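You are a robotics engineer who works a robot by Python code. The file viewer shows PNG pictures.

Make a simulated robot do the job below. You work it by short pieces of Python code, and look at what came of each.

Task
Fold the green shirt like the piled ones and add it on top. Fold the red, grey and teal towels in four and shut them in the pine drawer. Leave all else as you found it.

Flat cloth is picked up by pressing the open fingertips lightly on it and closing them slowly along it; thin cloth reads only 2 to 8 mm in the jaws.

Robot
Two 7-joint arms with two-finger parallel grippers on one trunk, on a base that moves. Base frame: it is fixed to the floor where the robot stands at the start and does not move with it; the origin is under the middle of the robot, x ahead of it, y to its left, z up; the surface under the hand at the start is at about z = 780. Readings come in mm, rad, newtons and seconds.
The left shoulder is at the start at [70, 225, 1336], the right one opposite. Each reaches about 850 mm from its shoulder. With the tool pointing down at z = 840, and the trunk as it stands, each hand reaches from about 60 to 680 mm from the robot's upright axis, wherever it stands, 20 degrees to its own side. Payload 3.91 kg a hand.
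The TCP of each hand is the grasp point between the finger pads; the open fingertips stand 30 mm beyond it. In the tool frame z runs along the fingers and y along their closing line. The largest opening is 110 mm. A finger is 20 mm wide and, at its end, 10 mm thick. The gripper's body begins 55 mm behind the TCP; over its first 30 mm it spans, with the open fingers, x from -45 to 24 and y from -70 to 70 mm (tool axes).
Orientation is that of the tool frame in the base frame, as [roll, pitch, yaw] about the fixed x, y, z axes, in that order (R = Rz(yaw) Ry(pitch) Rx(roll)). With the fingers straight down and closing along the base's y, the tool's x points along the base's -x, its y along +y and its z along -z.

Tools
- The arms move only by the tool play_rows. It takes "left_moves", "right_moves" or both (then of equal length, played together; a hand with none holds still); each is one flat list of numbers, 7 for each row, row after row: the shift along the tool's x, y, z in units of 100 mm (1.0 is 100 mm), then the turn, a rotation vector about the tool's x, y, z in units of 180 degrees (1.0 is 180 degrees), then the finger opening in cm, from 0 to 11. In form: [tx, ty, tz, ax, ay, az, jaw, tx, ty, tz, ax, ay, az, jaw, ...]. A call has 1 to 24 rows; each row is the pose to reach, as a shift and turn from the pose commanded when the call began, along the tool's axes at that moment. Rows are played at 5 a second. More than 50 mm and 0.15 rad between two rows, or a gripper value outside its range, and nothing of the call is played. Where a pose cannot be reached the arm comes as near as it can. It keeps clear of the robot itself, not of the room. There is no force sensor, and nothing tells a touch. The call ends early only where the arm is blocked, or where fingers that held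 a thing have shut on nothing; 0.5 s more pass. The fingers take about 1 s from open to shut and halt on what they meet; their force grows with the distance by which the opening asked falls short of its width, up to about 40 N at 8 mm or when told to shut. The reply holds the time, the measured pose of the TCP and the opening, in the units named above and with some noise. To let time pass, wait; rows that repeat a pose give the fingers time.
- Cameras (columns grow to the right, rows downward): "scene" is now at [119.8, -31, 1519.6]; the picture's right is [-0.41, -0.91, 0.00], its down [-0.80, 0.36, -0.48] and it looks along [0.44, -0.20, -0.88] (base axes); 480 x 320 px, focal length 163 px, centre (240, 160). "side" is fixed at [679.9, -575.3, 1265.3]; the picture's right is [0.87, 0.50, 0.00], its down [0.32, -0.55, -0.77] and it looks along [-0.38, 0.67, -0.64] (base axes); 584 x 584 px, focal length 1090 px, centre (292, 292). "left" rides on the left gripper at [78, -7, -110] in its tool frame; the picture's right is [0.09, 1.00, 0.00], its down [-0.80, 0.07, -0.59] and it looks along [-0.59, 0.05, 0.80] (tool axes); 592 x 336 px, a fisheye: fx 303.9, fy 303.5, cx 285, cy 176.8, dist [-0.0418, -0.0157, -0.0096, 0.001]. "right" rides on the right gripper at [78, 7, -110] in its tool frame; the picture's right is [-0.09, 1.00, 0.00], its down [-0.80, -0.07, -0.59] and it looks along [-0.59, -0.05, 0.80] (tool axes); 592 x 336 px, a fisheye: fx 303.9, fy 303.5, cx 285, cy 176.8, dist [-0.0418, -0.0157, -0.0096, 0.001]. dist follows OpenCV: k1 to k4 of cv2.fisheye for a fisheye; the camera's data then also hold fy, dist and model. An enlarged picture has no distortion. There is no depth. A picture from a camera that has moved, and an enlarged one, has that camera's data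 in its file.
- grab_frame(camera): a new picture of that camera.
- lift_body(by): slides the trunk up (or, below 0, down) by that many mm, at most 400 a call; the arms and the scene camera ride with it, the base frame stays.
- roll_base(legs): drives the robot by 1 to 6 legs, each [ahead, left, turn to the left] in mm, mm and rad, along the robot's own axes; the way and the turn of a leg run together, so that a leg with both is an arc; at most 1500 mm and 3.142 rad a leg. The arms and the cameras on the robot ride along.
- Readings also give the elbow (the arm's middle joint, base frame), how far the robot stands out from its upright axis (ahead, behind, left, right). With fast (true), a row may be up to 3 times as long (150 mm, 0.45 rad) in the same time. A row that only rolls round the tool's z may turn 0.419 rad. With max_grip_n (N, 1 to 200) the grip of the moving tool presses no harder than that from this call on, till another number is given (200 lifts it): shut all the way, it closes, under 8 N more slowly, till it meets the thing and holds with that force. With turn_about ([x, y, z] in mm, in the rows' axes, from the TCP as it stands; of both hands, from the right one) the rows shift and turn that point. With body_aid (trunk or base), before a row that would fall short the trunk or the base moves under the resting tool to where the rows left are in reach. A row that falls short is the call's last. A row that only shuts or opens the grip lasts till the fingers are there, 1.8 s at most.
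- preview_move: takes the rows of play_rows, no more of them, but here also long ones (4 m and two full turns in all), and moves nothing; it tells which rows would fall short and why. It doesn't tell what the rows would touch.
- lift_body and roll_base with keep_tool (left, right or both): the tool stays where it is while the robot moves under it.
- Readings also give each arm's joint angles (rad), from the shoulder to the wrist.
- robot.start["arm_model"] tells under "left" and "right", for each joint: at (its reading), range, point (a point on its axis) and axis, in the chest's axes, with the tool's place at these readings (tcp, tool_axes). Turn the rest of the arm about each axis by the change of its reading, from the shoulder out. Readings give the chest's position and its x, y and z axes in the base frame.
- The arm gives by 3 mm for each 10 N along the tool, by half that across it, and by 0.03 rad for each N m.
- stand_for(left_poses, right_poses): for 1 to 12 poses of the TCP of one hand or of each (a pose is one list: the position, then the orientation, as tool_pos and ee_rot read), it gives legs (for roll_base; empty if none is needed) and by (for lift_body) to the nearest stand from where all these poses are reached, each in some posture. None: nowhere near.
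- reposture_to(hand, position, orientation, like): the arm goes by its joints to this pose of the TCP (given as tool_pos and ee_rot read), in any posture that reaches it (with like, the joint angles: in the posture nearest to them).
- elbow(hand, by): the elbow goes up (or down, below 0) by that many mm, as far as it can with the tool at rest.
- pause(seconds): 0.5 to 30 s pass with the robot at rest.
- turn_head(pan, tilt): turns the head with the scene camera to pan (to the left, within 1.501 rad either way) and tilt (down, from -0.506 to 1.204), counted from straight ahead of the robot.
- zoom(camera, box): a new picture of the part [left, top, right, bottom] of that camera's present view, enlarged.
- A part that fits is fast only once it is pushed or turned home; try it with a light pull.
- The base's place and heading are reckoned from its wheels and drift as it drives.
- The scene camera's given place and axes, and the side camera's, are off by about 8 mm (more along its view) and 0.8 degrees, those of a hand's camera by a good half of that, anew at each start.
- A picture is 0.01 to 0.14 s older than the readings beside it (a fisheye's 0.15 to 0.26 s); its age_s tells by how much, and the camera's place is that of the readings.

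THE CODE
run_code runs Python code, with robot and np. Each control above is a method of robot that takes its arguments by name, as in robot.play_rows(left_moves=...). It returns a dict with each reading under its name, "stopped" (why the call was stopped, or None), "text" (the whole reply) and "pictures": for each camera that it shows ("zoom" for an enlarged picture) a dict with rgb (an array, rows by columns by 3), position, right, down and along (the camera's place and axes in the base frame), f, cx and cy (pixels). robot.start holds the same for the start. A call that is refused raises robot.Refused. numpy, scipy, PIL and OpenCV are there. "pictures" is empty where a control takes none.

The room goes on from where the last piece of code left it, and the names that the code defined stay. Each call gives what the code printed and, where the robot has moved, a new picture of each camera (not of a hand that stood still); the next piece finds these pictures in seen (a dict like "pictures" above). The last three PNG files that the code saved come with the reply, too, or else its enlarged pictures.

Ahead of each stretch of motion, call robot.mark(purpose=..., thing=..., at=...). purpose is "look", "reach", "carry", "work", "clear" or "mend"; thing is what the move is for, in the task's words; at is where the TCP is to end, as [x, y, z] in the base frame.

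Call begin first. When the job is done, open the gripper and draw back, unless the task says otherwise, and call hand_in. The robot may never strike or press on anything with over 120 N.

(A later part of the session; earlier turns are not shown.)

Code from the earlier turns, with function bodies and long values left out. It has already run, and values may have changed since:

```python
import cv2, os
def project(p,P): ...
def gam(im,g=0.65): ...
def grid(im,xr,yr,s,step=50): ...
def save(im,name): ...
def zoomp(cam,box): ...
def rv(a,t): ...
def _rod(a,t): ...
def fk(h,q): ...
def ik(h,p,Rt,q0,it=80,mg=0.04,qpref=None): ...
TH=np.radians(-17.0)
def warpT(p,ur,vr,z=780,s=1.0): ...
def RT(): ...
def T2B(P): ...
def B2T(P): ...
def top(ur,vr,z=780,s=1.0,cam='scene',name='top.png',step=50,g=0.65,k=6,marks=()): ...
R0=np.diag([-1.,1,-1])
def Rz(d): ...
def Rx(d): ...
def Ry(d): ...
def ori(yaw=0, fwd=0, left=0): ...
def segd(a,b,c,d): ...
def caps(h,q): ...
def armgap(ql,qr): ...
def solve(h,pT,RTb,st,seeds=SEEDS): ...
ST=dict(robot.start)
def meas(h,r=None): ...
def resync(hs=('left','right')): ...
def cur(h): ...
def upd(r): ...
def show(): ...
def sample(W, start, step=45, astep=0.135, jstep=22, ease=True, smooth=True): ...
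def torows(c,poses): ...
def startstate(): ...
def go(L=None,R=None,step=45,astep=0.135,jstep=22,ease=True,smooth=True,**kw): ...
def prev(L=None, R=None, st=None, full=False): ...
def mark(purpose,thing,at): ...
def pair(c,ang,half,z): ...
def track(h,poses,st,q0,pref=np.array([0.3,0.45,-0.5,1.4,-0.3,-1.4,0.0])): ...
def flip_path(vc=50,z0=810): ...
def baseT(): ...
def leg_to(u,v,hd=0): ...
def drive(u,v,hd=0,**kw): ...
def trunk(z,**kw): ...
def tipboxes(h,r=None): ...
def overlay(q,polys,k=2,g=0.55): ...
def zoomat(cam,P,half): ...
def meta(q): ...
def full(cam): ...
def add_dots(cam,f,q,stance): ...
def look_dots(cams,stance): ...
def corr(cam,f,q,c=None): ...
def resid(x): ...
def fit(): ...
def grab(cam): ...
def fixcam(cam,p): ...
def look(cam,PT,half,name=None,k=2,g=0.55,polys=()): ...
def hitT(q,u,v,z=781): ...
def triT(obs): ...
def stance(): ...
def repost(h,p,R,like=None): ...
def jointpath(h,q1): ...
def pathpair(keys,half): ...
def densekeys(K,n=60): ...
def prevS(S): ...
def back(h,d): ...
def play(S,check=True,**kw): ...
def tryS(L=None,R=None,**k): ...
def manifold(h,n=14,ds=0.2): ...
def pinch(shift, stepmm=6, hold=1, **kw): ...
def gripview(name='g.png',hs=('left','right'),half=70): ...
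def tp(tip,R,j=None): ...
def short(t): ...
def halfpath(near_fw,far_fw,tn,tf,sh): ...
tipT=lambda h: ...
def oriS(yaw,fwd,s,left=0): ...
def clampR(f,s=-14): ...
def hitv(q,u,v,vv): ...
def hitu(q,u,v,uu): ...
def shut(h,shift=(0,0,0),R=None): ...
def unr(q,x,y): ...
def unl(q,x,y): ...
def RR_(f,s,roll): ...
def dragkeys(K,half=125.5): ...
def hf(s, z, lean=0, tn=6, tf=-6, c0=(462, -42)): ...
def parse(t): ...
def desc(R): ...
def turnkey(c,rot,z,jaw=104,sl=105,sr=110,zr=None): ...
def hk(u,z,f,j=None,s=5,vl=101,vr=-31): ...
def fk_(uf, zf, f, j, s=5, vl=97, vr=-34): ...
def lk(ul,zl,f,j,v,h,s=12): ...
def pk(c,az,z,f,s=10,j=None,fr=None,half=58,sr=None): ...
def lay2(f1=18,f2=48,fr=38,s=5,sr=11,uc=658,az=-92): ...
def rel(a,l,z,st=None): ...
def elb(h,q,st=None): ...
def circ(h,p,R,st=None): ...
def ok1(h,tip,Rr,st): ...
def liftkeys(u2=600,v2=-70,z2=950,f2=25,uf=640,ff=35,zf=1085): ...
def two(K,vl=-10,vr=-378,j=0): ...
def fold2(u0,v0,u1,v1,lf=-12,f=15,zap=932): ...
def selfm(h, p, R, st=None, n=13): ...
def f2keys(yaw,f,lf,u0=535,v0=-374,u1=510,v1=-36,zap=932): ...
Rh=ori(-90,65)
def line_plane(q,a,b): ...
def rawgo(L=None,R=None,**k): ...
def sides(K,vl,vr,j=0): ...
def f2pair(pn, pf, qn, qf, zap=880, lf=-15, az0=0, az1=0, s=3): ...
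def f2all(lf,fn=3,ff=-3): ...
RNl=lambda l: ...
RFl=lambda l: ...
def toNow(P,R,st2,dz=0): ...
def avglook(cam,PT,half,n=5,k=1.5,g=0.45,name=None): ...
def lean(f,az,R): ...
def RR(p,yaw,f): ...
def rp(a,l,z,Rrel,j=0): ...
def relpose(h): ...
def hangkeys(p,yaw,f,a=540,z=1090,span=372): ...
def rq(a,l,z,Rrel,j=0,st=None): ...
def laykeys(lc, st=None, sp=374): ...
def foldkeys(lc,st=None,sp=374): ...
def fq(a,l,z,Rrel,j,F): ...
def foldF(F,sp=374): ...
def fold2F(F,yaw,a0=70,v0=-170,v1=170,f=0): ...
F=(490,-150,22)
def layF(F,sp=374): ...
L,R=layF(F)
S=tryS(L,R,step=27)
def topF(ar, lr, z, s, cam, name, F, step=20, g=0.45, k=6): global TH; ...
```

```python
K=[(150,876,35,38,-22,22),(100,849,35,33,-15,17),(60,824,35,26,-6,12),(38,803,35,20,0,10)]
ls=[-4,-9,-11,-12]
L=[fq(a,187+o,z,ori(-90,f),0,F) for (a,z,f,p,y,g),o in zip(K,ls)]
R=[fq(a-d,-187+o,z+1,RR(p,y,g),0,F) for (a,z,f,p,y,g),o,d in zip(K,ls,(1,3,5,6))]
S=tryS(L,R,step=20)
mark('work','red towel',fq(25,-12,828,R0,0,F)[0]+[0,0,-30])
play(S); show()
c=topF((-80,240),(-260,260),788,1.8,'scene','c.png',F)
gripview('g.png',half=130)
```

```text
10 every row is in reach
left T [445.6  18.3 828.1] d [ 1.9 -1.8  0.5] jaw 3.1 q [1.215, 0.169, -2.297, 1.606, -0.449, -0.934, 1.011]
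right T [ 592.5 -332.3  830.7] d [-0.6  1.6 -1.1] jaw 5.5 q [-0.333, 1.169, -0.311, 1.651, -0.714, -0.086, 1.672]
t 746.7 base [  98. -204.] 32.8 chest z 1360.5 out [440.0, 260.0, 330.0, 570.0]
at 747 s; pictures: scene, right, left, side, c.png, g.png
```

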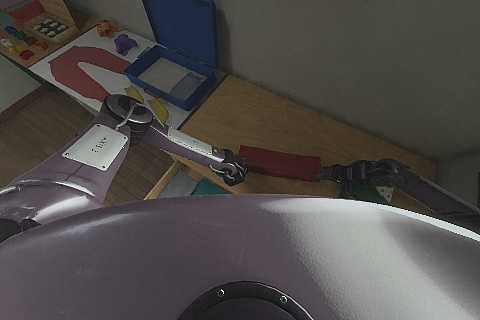

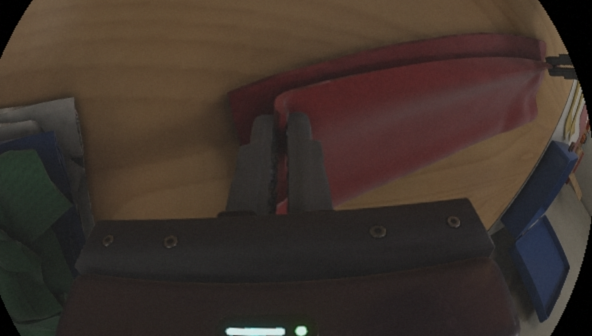

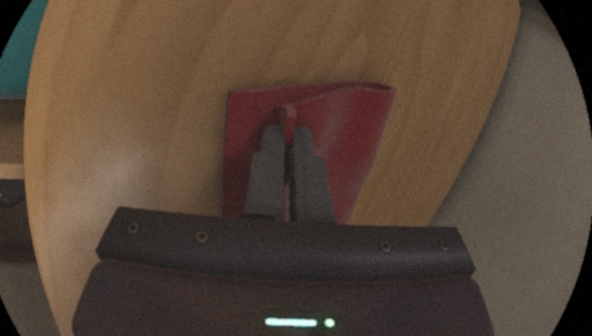

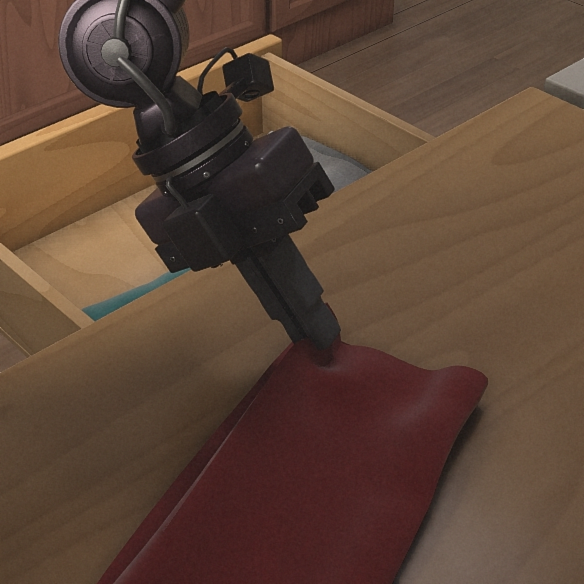

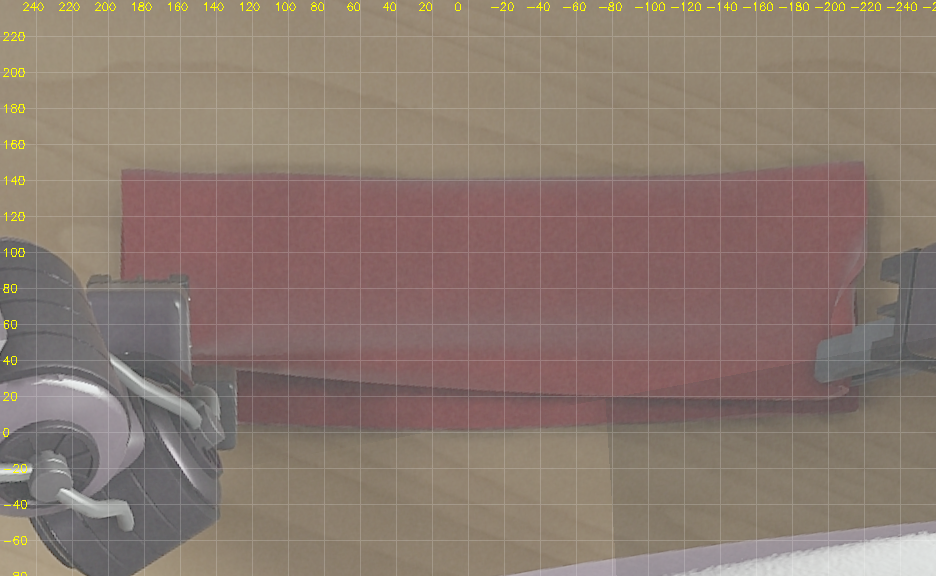

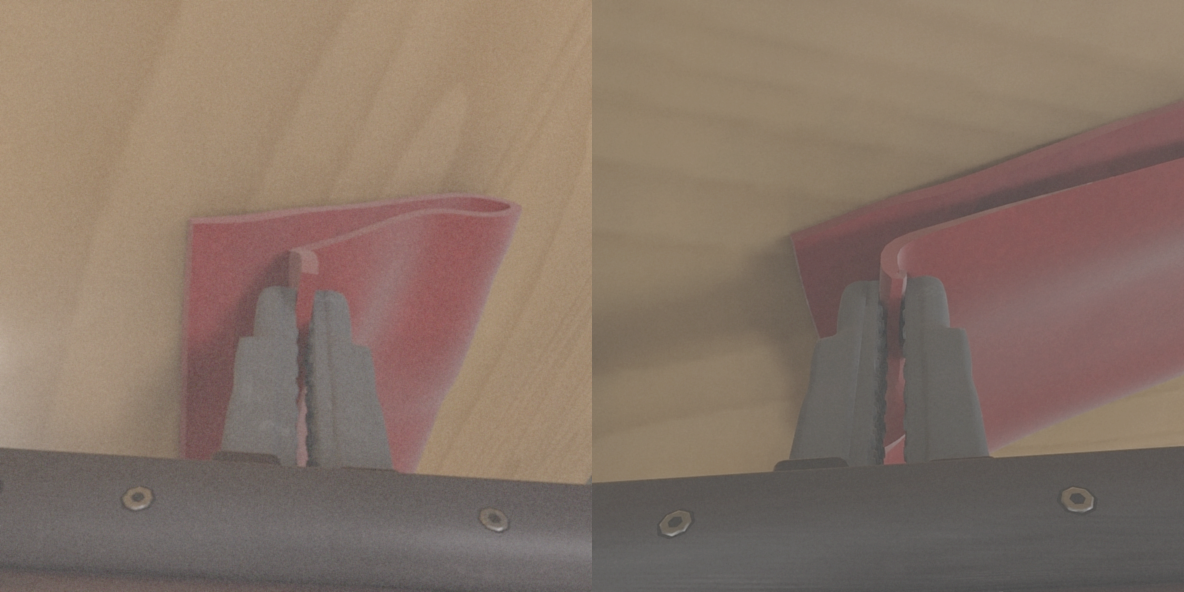

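```python
mark('clear','red towel',fq(70,-200,860,R0,0,F)[0]+[0,0,-30])
go([fq(29,176,802,ori(-90,35),0,F)],[fq(29,-199,802,RR(20,0,8),0,F)],step=15)
go([fq(29,176,805,ori(-90,35),36,F)],[fq(29,-199,804,RR(20,0,8),30,F)],jstep=45)
L=[fq(10,176,807,ori(-90,32),36,F),fq(-10,176,812,ori(-90,27),36,F),fq(-8,200,850,ori(-90,20),38,F),fq(30,330,875,ori(-60,15),44,F)]
R=[fq(29,-212,806,RR(18,0,6),30,F),fq(29,-226,811,RR(15,0,4),32,F),fq(42,-226,838,RR(10,0,2),38,F),fq(76,-204,835,ori(0,0,5),44,F)]
S=tryS(L,R,step=20); play(S); show()
c=topF((-80,240),(-260,260),788,1.8,'scene','c.png',F)
a=topF((-10,170),(-270,-130),788,4,'right','a.png',F,step=10,k=4)
gripview('g.png',half=150)
```

```text
13 every row is in reach
left T [387.  164.3 904.3] d [-0.   0.   0.3] jaw 42.1 q [1.302, 0.754, -1.936, 1.831, -0.878, -0.517, 1.283]
right T [ 638.4 -313.7  865. ] d [ 0.5 -0.6  0.1] jaw 42.5 q [0.173, 1.028, -0.476, 1.529, -1.246, -0.435, 1.803]
t 751.4 base [  98. -204.] 32.8 chest z 1360.5 out [480.0, 260.0, 490.0, 550.0]
at 751 s; pictures: scene, right, left, side, c.png, a.png, g.png
```

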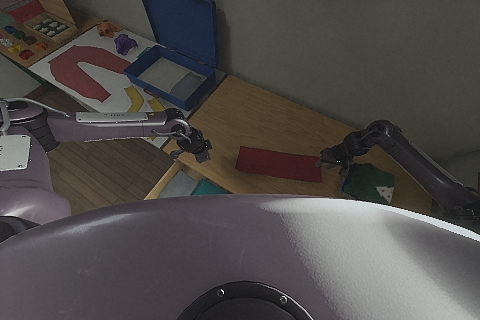

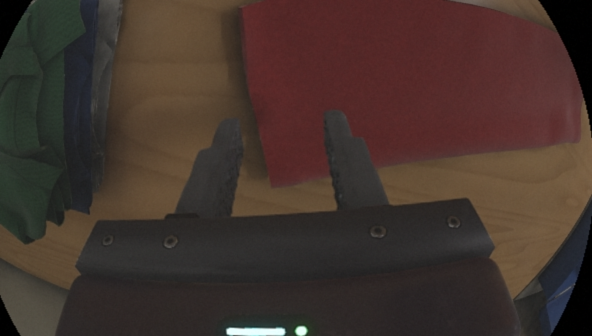

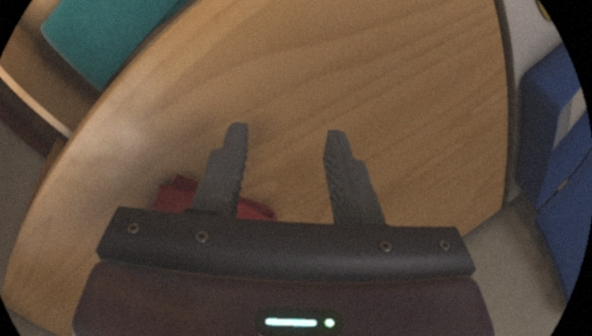

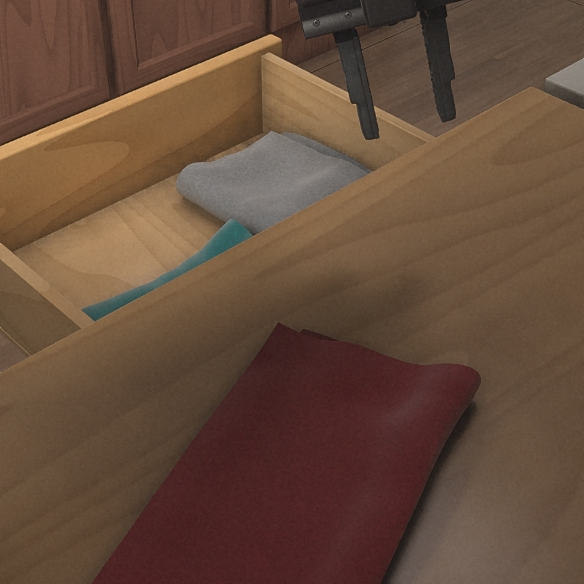

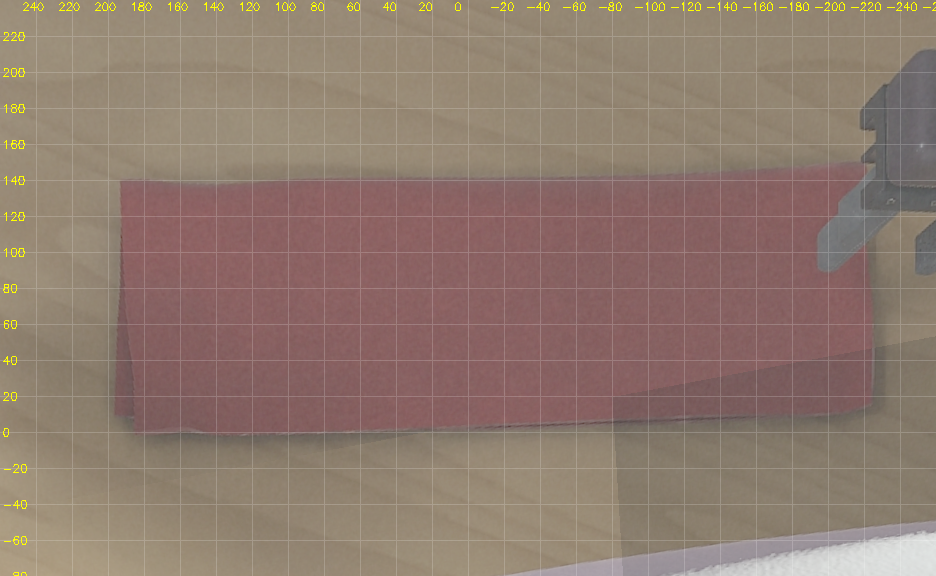

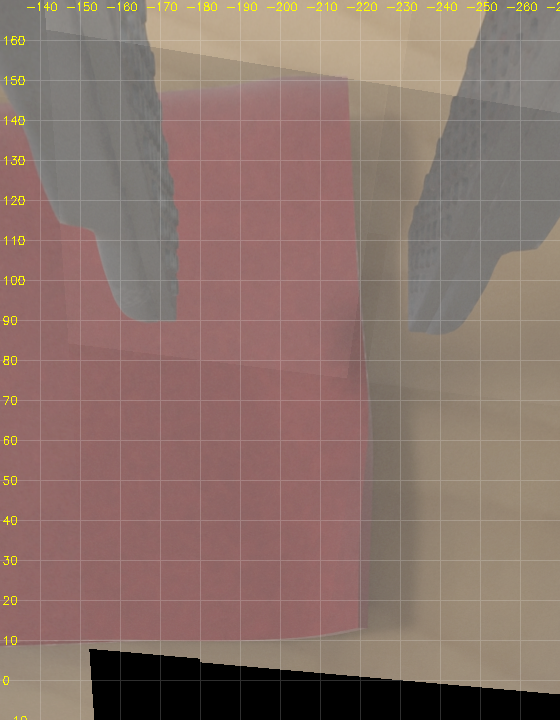

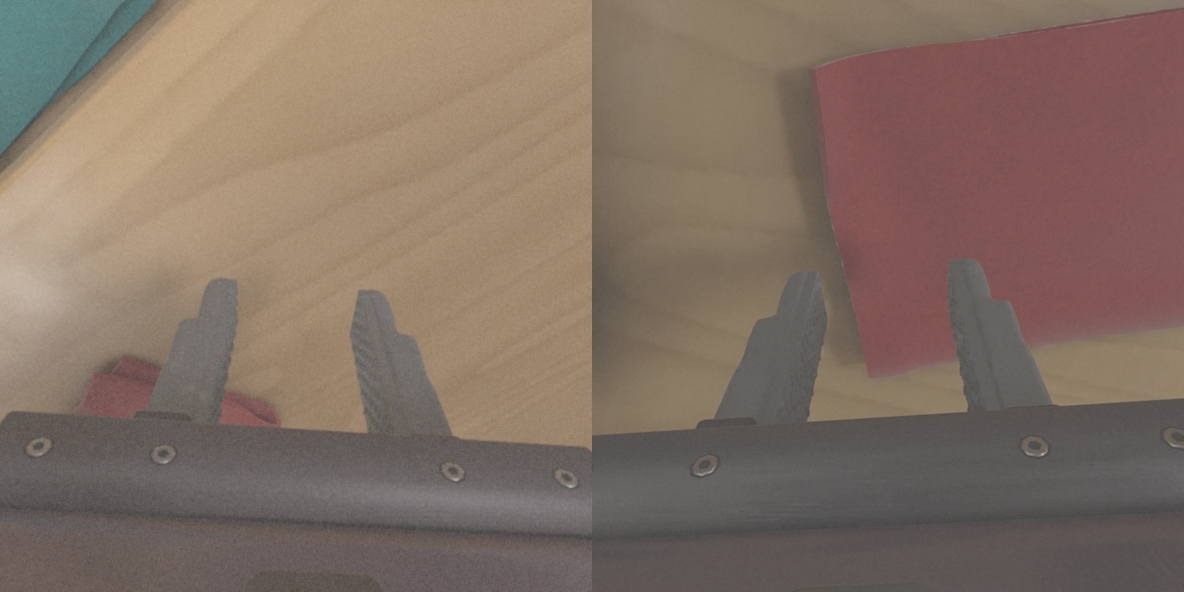

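```python
Rp=Rz(F[2]+1)@ori(0,0,5)
def fp(a,l,z): return np.array([F[0],F[1],0])+Rz(F[2])@np.array([a,l,z],float)
def fold2R(v1=161,a1=73,a0=80,v0=-186):
    O=lambda l,f=0: ori(1,f,l); A=lambda l: a0+(a1-a0)*(l-v0)/(v1-v0)
    return [fq(A(l),l,z,O(t,f),0,F) for l,z,t,f in [(v0+8,802,4,0),(-100,868,2,0),(-13,925,0,0),(75,892,-2,1),(v1-22,848,-4,2),(v1-4,826,-6,2),(v1,808,-6,2)]]
pre=[tp(fp(80,-204,800),Rp,44),tp(fp(80,-204,784),Rp,44)]
print(short(prev(None,pre+fold2R()+[fq(73,205,816,ori(1,2,4),40,F)])))
mark('reach','red towel',fp(80,-204,814))
go(None,pre,step=16); show()
yv=Rp[:,1]*np.sign(Rp[1,1])
pinch({'right':18*yv+[0,0,-0.5]},stepmm=6); show()
gripview('g.png',hs=('right',),half=130)
c=topF((-80,240),(-260,260),788,1.8,'scene','c.png',F)
```

```text
OK
left T [387.7 164.1 903.8] d [ 0.7 -0.2 -0.2] jaw 42.1 q [1.3, 0.752, -1.936, 1.827, -0.876, -0.518, 1.283]
right T [ 642.4 -311.7  814.7] d [ 0.8 -0.1  0.8] jaw 42.5 q [0.206, 0.932, -0.546, 1.356, -1.136, -0.464, 1.648]
t 752.8 base [  98. -204.] 32.8 chest z 1360.6 out [480.0, 260.0, 490.0, 540.0]
left T [387.8 164.  903.7] d [ 0.8 -0.3 -0.3] jaw 42.1 q [1.3, 0.75, -1.936, 1.827, -0.876, -0.517, 1.283]
right T [ 636.4 -295.7  816.1] d [ 1.7 -0.6  1.1] jaw 8.6 q [0.216, 0.908, -0.553, 1.377, -1.148, -0.494, 1.677]
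t 755.0 base [  98. -204.] 32.8 chest z 1360.5 out [480.0, 260.0, 490.0, 530.0]
at 755 s; pictures: scene, right, side, g.png, c.png
```

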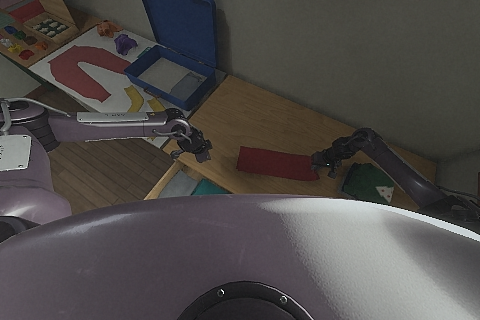

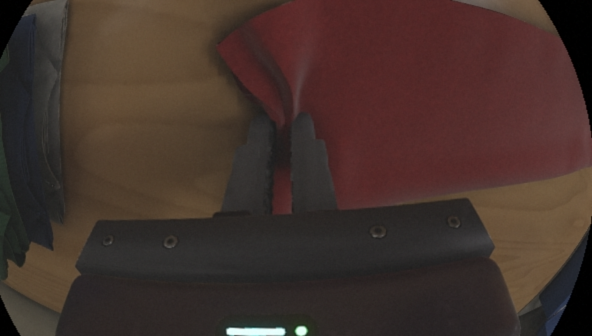

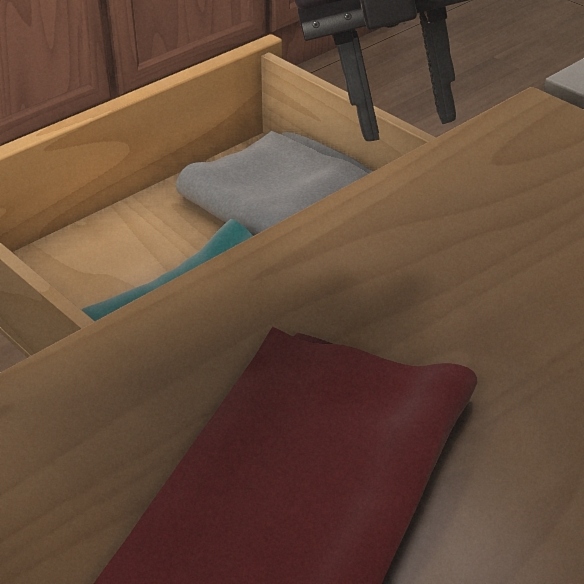

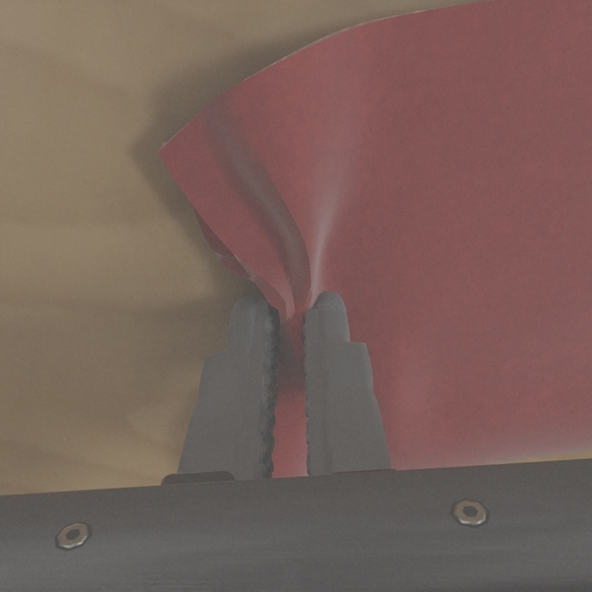

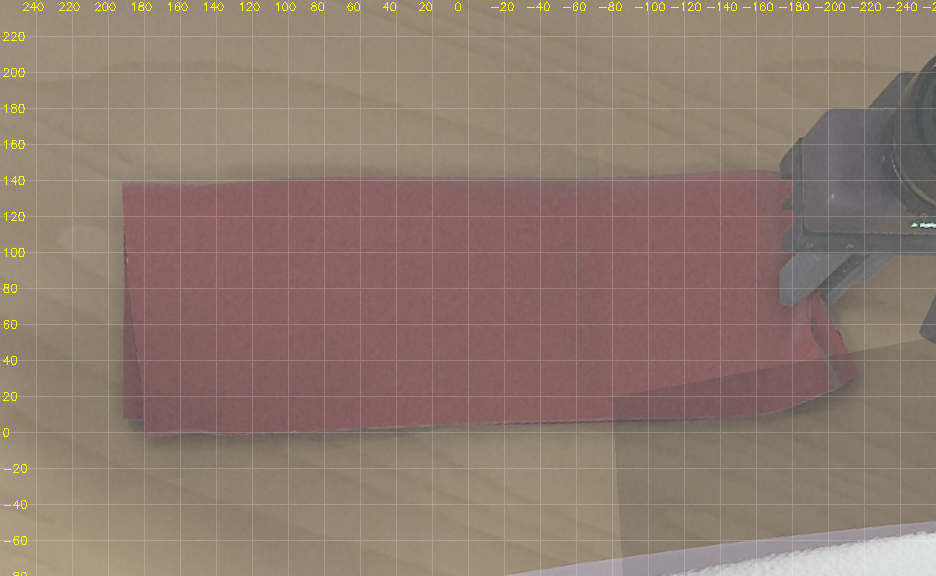

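```python
KF=fold2R(v1=157,a1=72)
mark('work','red towel',fp(72,160,838))
S=tryS(None,KF[:3],step=25); play(S); show()
r0=look('right',tipT('right')-[0,0,40],168,'a.png',k=1.3,g=0.45)
qs=look('scene',fp(70,0,830),55,'c.png',k=2,g=0.45)
```

```text
11 every row is in reach
left T [387.6 164.4 903.6] d [ 0.6  0.1 -0.4] jaw 42.1 q [1.3, 0.752, -1.936, 1.829, -0.876, -0.52, 1.283]
right T [ 566.2 -133.2  954.5] d [ 0.9  0.4 -0.5] jaw 8.2 q [1.044, 0.803, -1.356, 1.756, -1.457, -0.38, 2.634]
t 757.8 base [  98. -204.] 32.8 chest z 1360.6 out [510.0, 260.0, 490.0, 500.0]
at 758 s; pictures: scene, right, side, a.png, c.png
```

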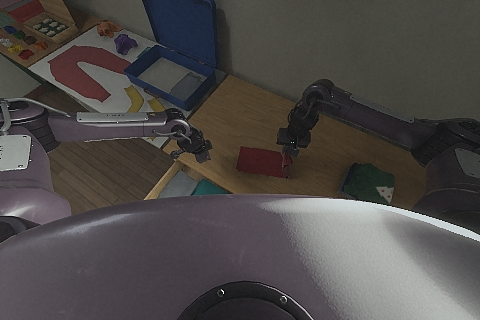

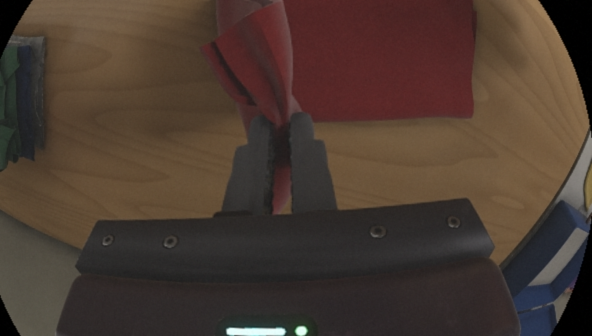

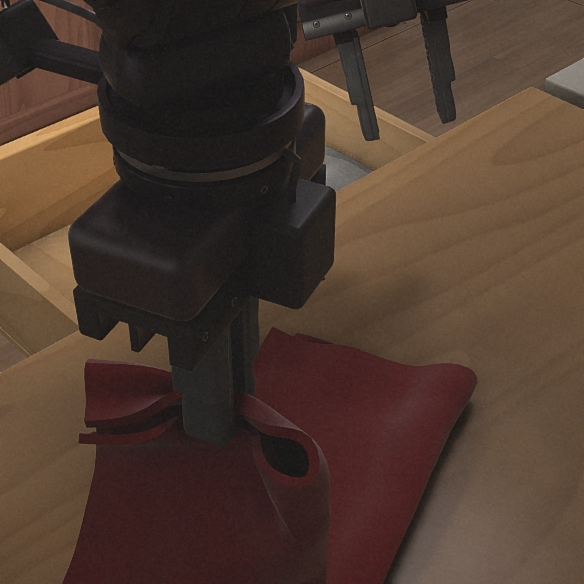

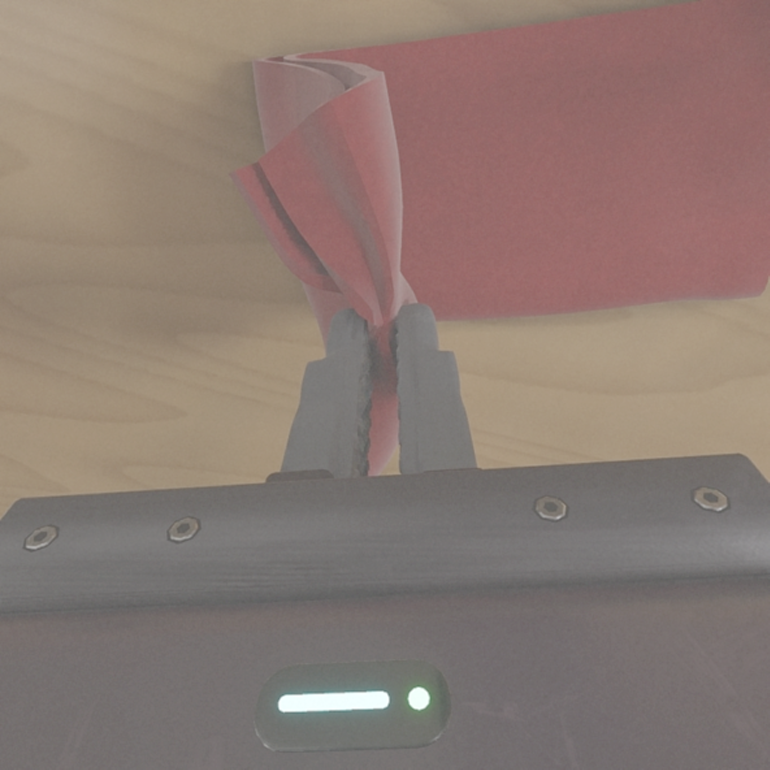

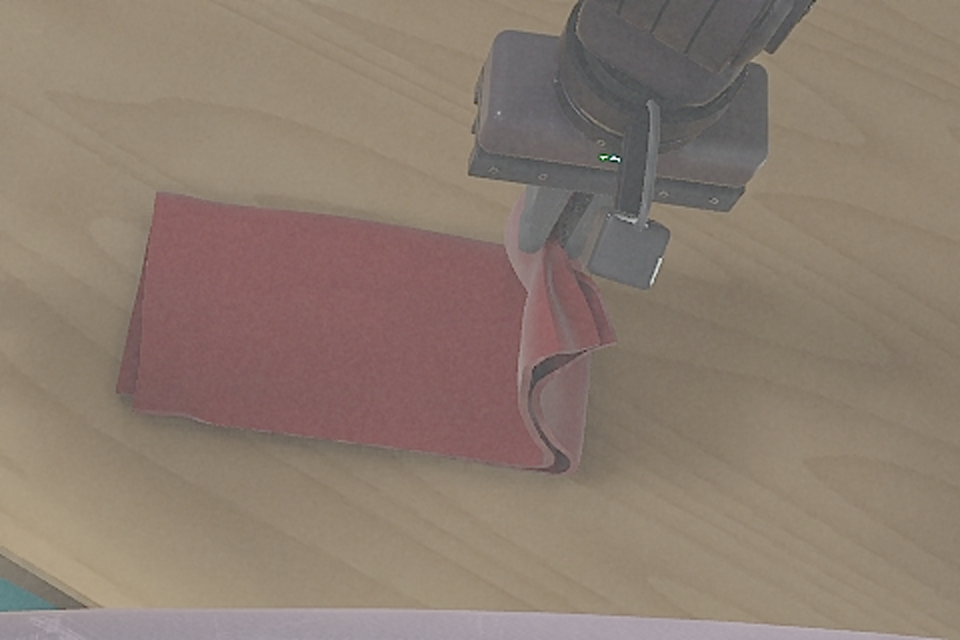

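```python
Lk=[fq(35,350,876,ori(-52,14),46,F),fq(40,375,878,ori(-42,12),48,F),fq(42,385,878,ori(-38,11),50,F),fq(44,390,878,ori(-35,10),50,F)]
S=tryS(Lk,KF[3:],step=20); play(S); show()
r0=look('right',tipT('right'),168,'a.png',k=1.3,g=0.45)
c=topF((-60,200),(-80,260),792,2.4,'scene','c.png',F)
d=look('side',fp(70,130,800),170,'b.png',k=1.3,g=0.45)
```

```text
12 every row is in reach
left T [380.6 224.9 907.6] d [ 0.7 -1.2  0.1] jaw 51.1 q [1.29, 0.834, -1.843, 1.714, -0.965, -0.36, 1.576]
right T [496.9  24.6 838. ] d [ 1.1 -0.5  0.2] jaw 8.2 q [1.086, 0.089, -1.735, 1.059, -1.236, -0.4, 2.712]
t 761.8 base [  98. -204.] 32.8 chest z 1360.0 out [540.0, 260.0, 510.0, 300.0]
at 762 s; pictures: scene, right, left, side, a.png, c.png, b.png
```

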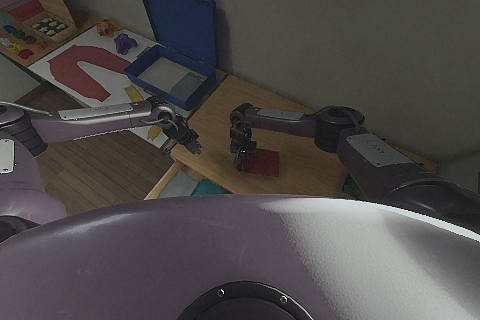

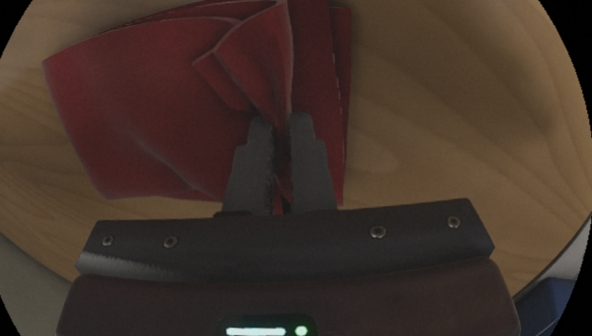

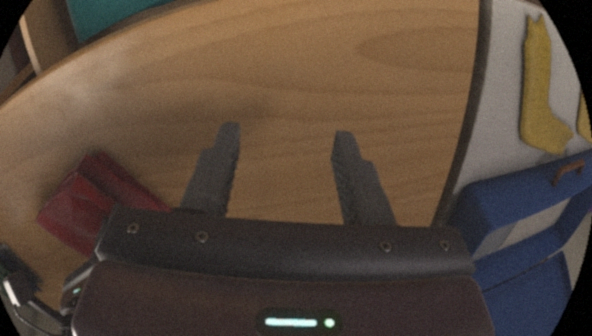

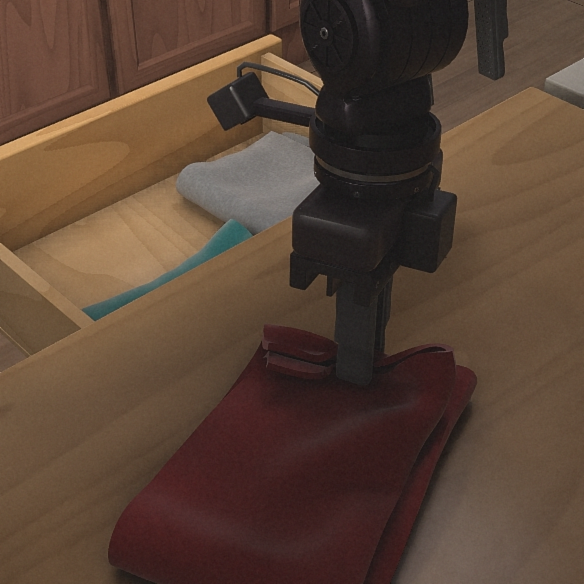

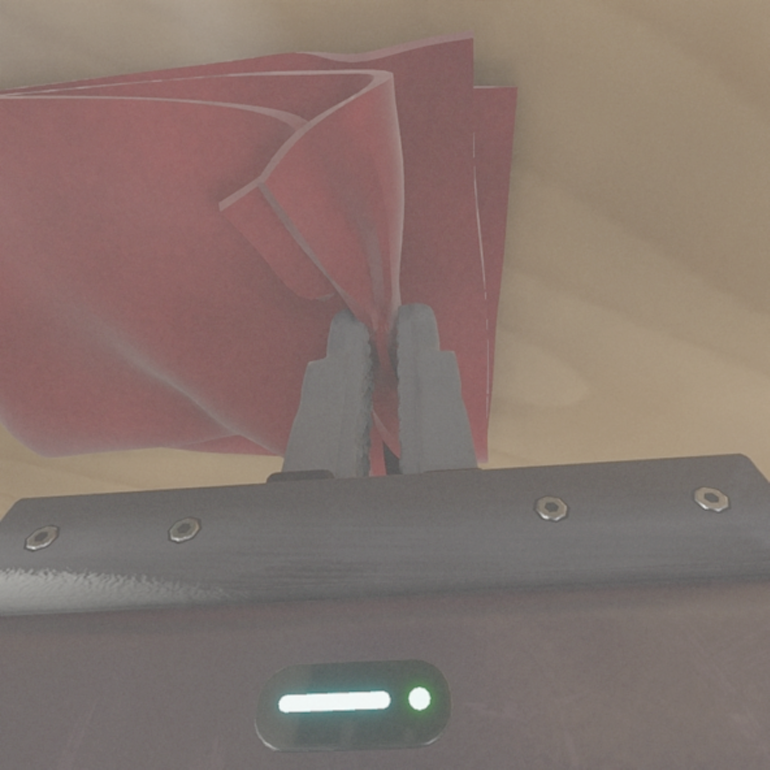

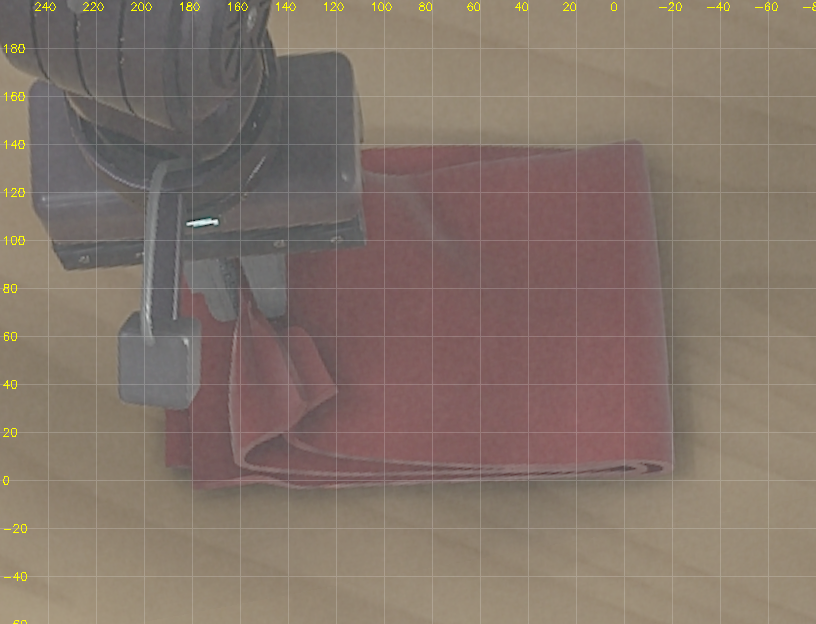

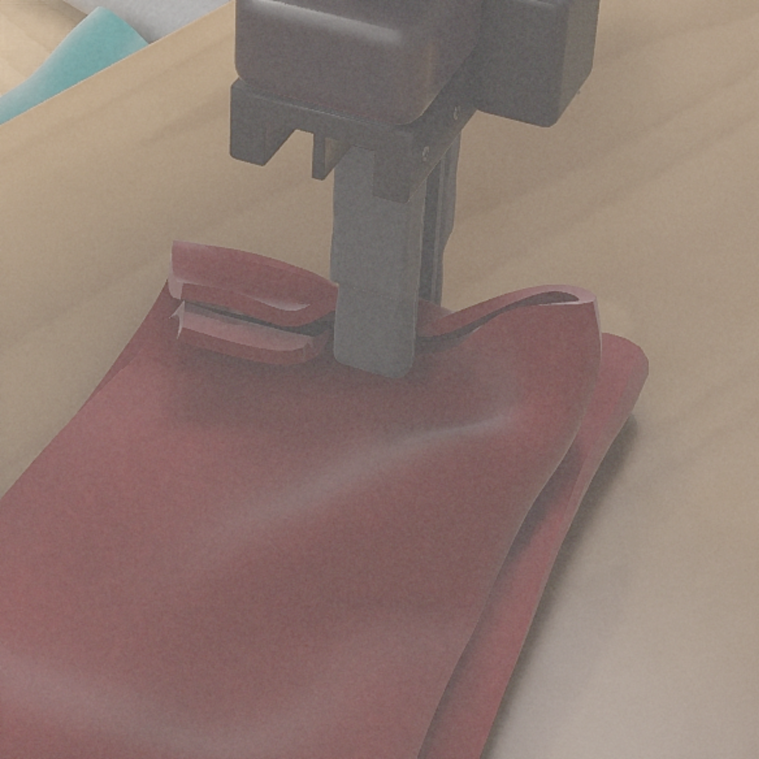

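```python
mark('clear','red towel',fp(60,205,850))
go(None,[fq(72,159,809,ori(1,2,-6),42,F)],jstep=45); show()
r0=look('right',tipT('right'),168,'a.png',k=1.3,g=0.45)
d=look('side',fp(70,130,800),170,'b.png',k=1.3,g=0.45)
```

```text
left T [380.6 225.  907.6] d [ 0.8 -1.1  0.1] jaw 51.1 q [1.29, 0.834, -1.843, 1.714, -0.965, -0.36, 1.576]
right T [496.   26.5 838.2] d [ 1.  -0.4 -0.6] jaw 42.1 q [1.086, 0.08, -1.733, 1.051, -1.239, -0.398, 2.71]
t 762.5 base [  98. -204.] 32.8 chest z 1360.0 out [540.0, 260.0, 510.0, 300.0]
at 763 s; pictures: scene, right, side, a.png, b.png
```

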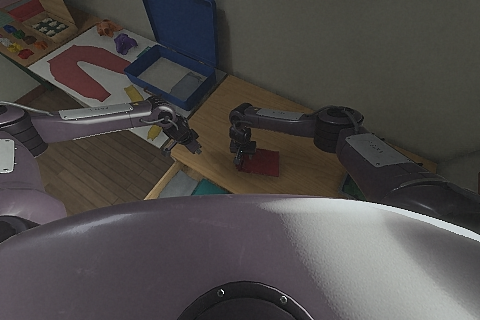

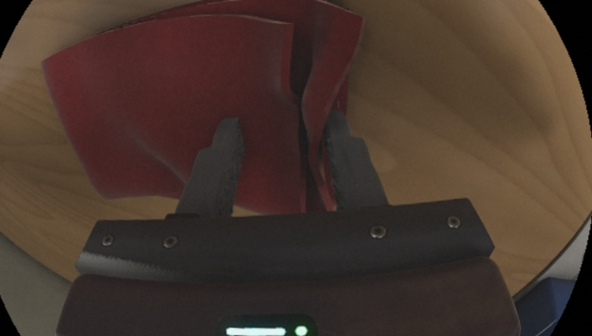

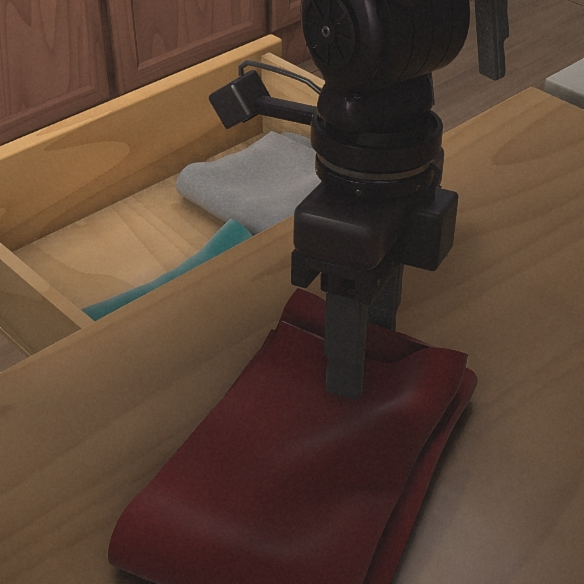

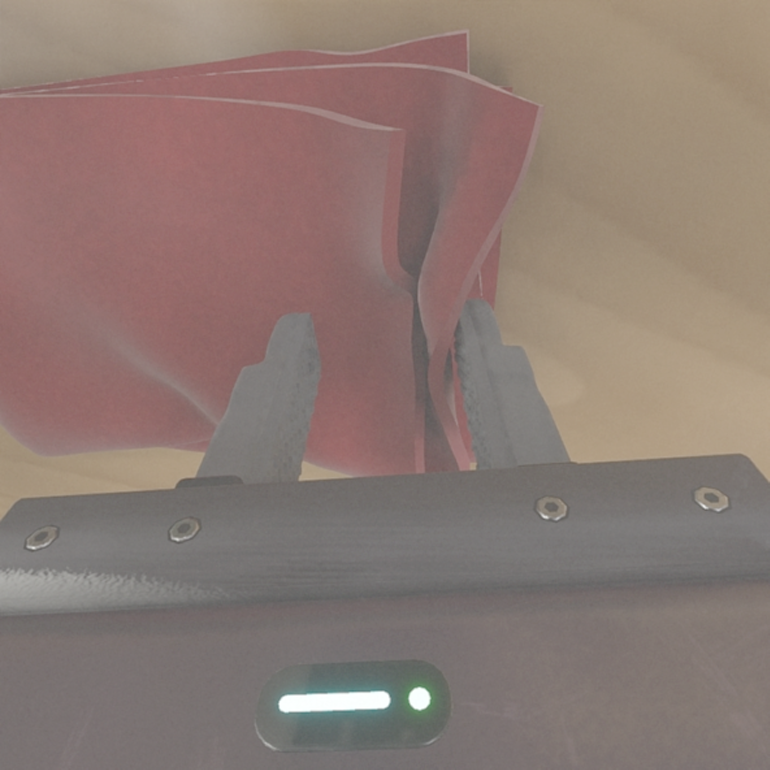

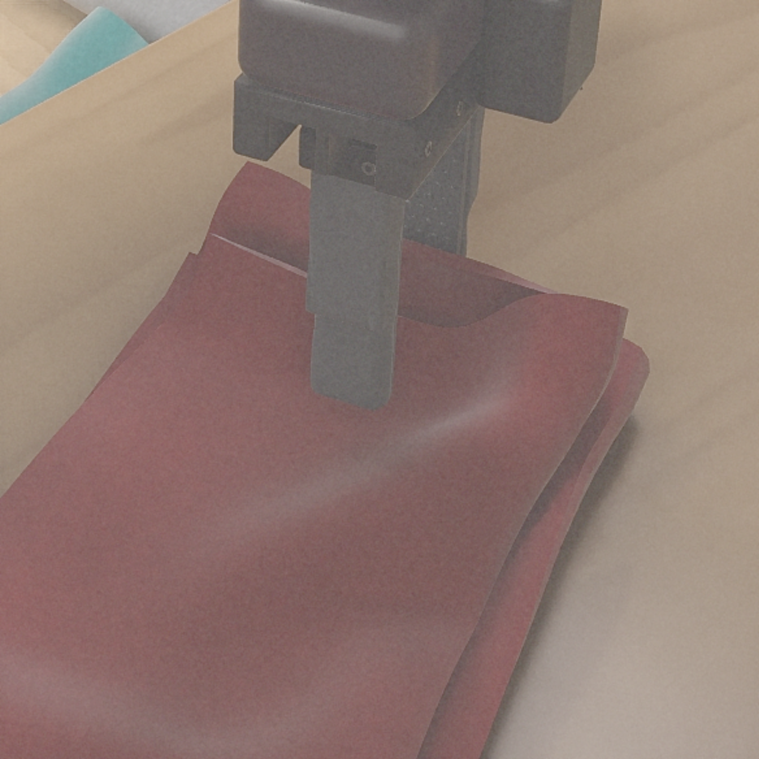

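```python
Rq=Rz(F[2]+1)@ori(0,0,-10)
R=[fq(72,182,811,ori(1,2,-1),42,F),fq(72,205,816,ori(1,2,4),42,F),fq(72,195,862,ori(5,2,6),42,F),fq(60,40,895,ori(20,5,3),42,F),fq(10,-130,915,ori(35,10,0),42,F),fq(-20,-190,920,ori(40,12,0),42,F)]
L=[(None,None,None)]*3+[fq(55,320,872,ori(-22,6,-3),58,F),fq(68,205,850,ori(-4,1,-8),66,F),tp(fp(70,176,838),Rq,66)]
S=tryS(L,R,step=32)
print('mindist',min(np.linalg.norm(a[0]-b[0]) for a,b in zip(S['left'],S['right'])).round())
mark('reach','red towel',fp(70,175,816))
play(S); show()
a=topF((-30,170),(60,240),792,4,'left','a.png',F,step=10,k=3)
c=topF((-60,200),(-80,260),792,2.4,'scene','c.png',F)
d=look('side',fp(70,130,800),170,'b.png',k=1.3,g=0.45)
```

```text
17 every row is in reach
mindist 198.0
left T [487.   43.3 867.8] d [ 0.1 -0.9  0.3] jaw 65.9 q [1.094, 0.255, -1.648, 1.243, -1.101, -0.248, 2.302]
right T [ 537.5 -336.2  949.8] d [ 0.6 -0.3  0.5] jaw 42.1 q [1.18, 1.637, -1.868, 2.276, -0.808, -0.536, 1.487]
t 767.4 base [  98. -204.] 32.8 chest z 1359.8 out [540.0, 260.0, 350.0, 600.0]
at 767 s; pictures: scene, right, left, side, a.png, c.png, b.png
```

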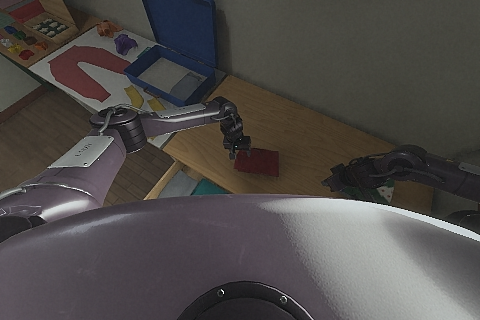

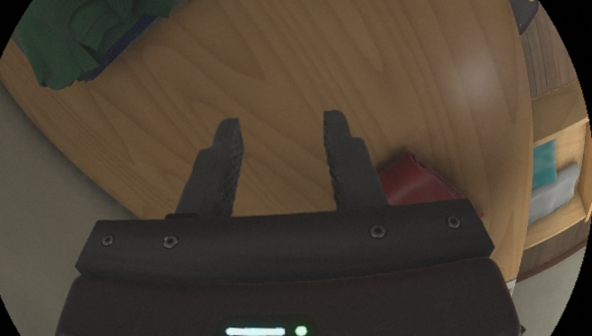

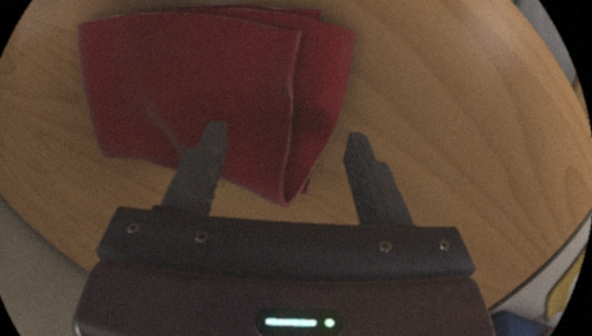

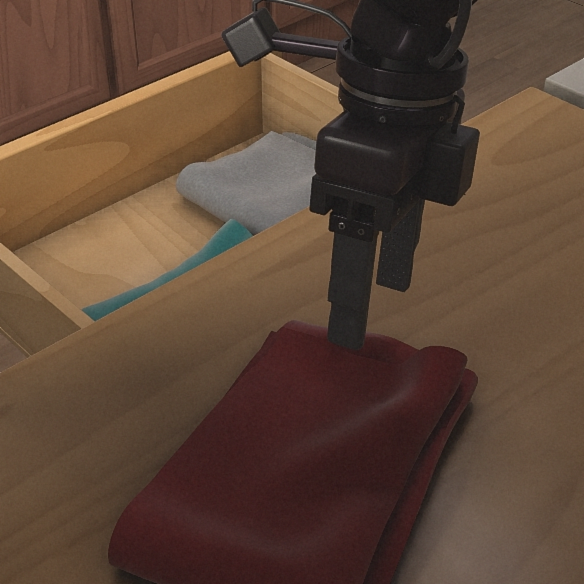

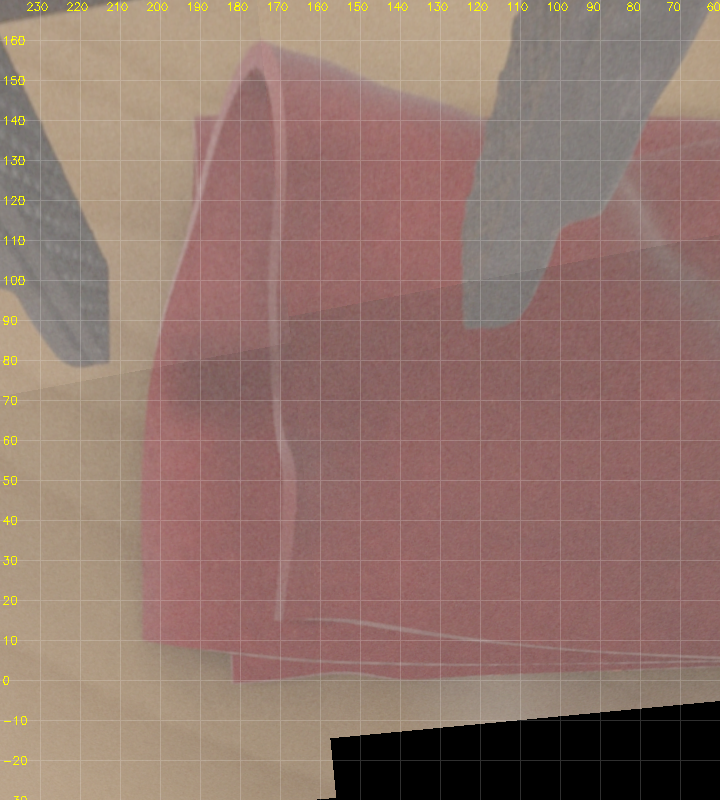

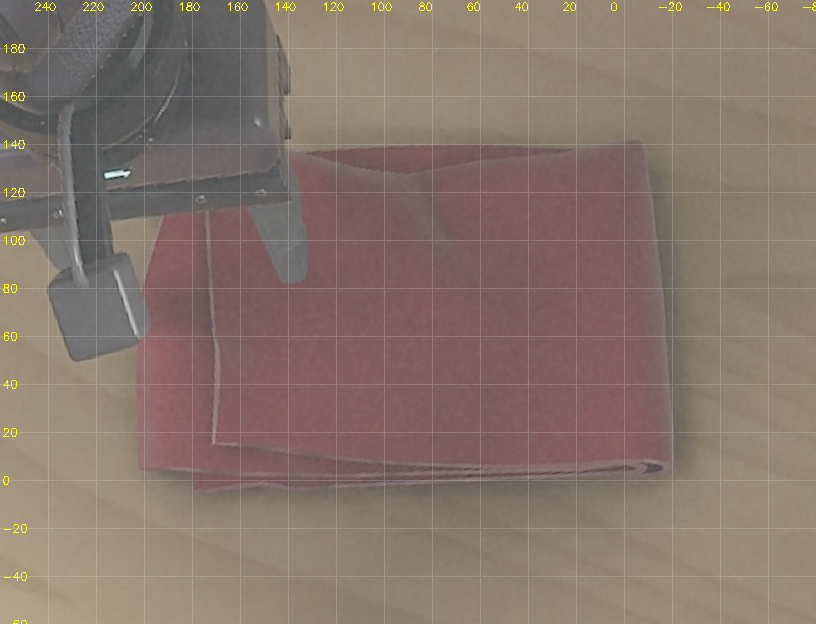

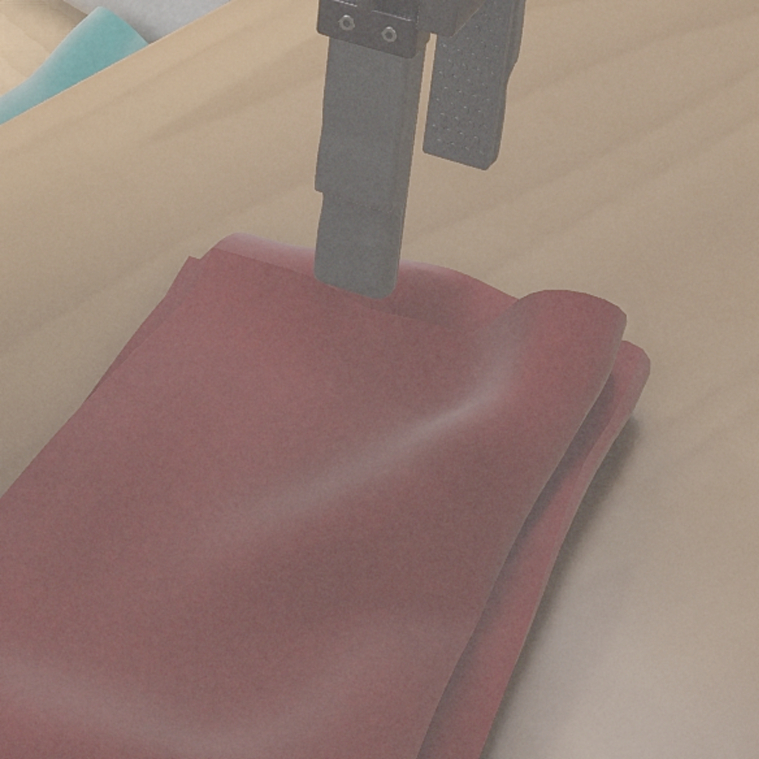

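```python
O=lambda l,f=0: ori(0,f,l)
pre=[tp(fp(70,176,787),Rq,66),tp(fp(70,150,789),Rq,0),tp(fp(70,120,855),Rz(22)@O(-4),0),tp(fp(65,95,935),Rz(20)@O(0),0)]
for name,K in {'fwd':[tp((400,30,955),Rz(12)@O(0),0),tp((260,50,950),Rz(4)@O(0),0),tp((160,40,900),O(0),0),tp((120,5,855),O(0),0),tp((118,-15,820),O(0),0),tp((118,-4,800),O(0),0),tp((118,36,762),O(-4),0),tp((118,88,712),O(-9),0),tp((118,125,674),O(-10),0),tp((118,170,692),O(-2),50)],
 'stack':[tp((400,0,955),Rz(12)@O(0),0),tp((260,-5,950),O(0),0),tp((250,-8,840),O(0),0),tp((250,42,782),O(-4),0),tp((253,134,694),O(-12),0)]}.items():
    print(name,end=' '); tryS(pre+K,None,step=48,astep=0.14,jstep=40) if False else None
    print(short(prev(pre+K,None)))
    for st in [(98,-204,32.8,1400),(98,-240,32.8,1360),(60,-240,25,1360)]: print('  ',st,short(prev(K,None,st=st)))
c=top((0,340),(-80,360),z=660,s=2,cam='scene',name='d.png',step=20,g=0.45)
c=top((0,340),(-80,360),z=660,s=2,cam='side',name='e.png',step=20,g=0.45)
```

```text
fwd OK
   (98, -204, 32.8, 1400) OK
   (98, -240, 32.8, 1360) OK
   (60, -240, 25, 1360) OK
stack OK
   (98, -204, 32.8, 1400) OK
   (98, -240, 32.8, 1360) OK
   (60, -240, 25, 1360) OK
at 767 s; pictures: scene, side, d.png, e.png
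```

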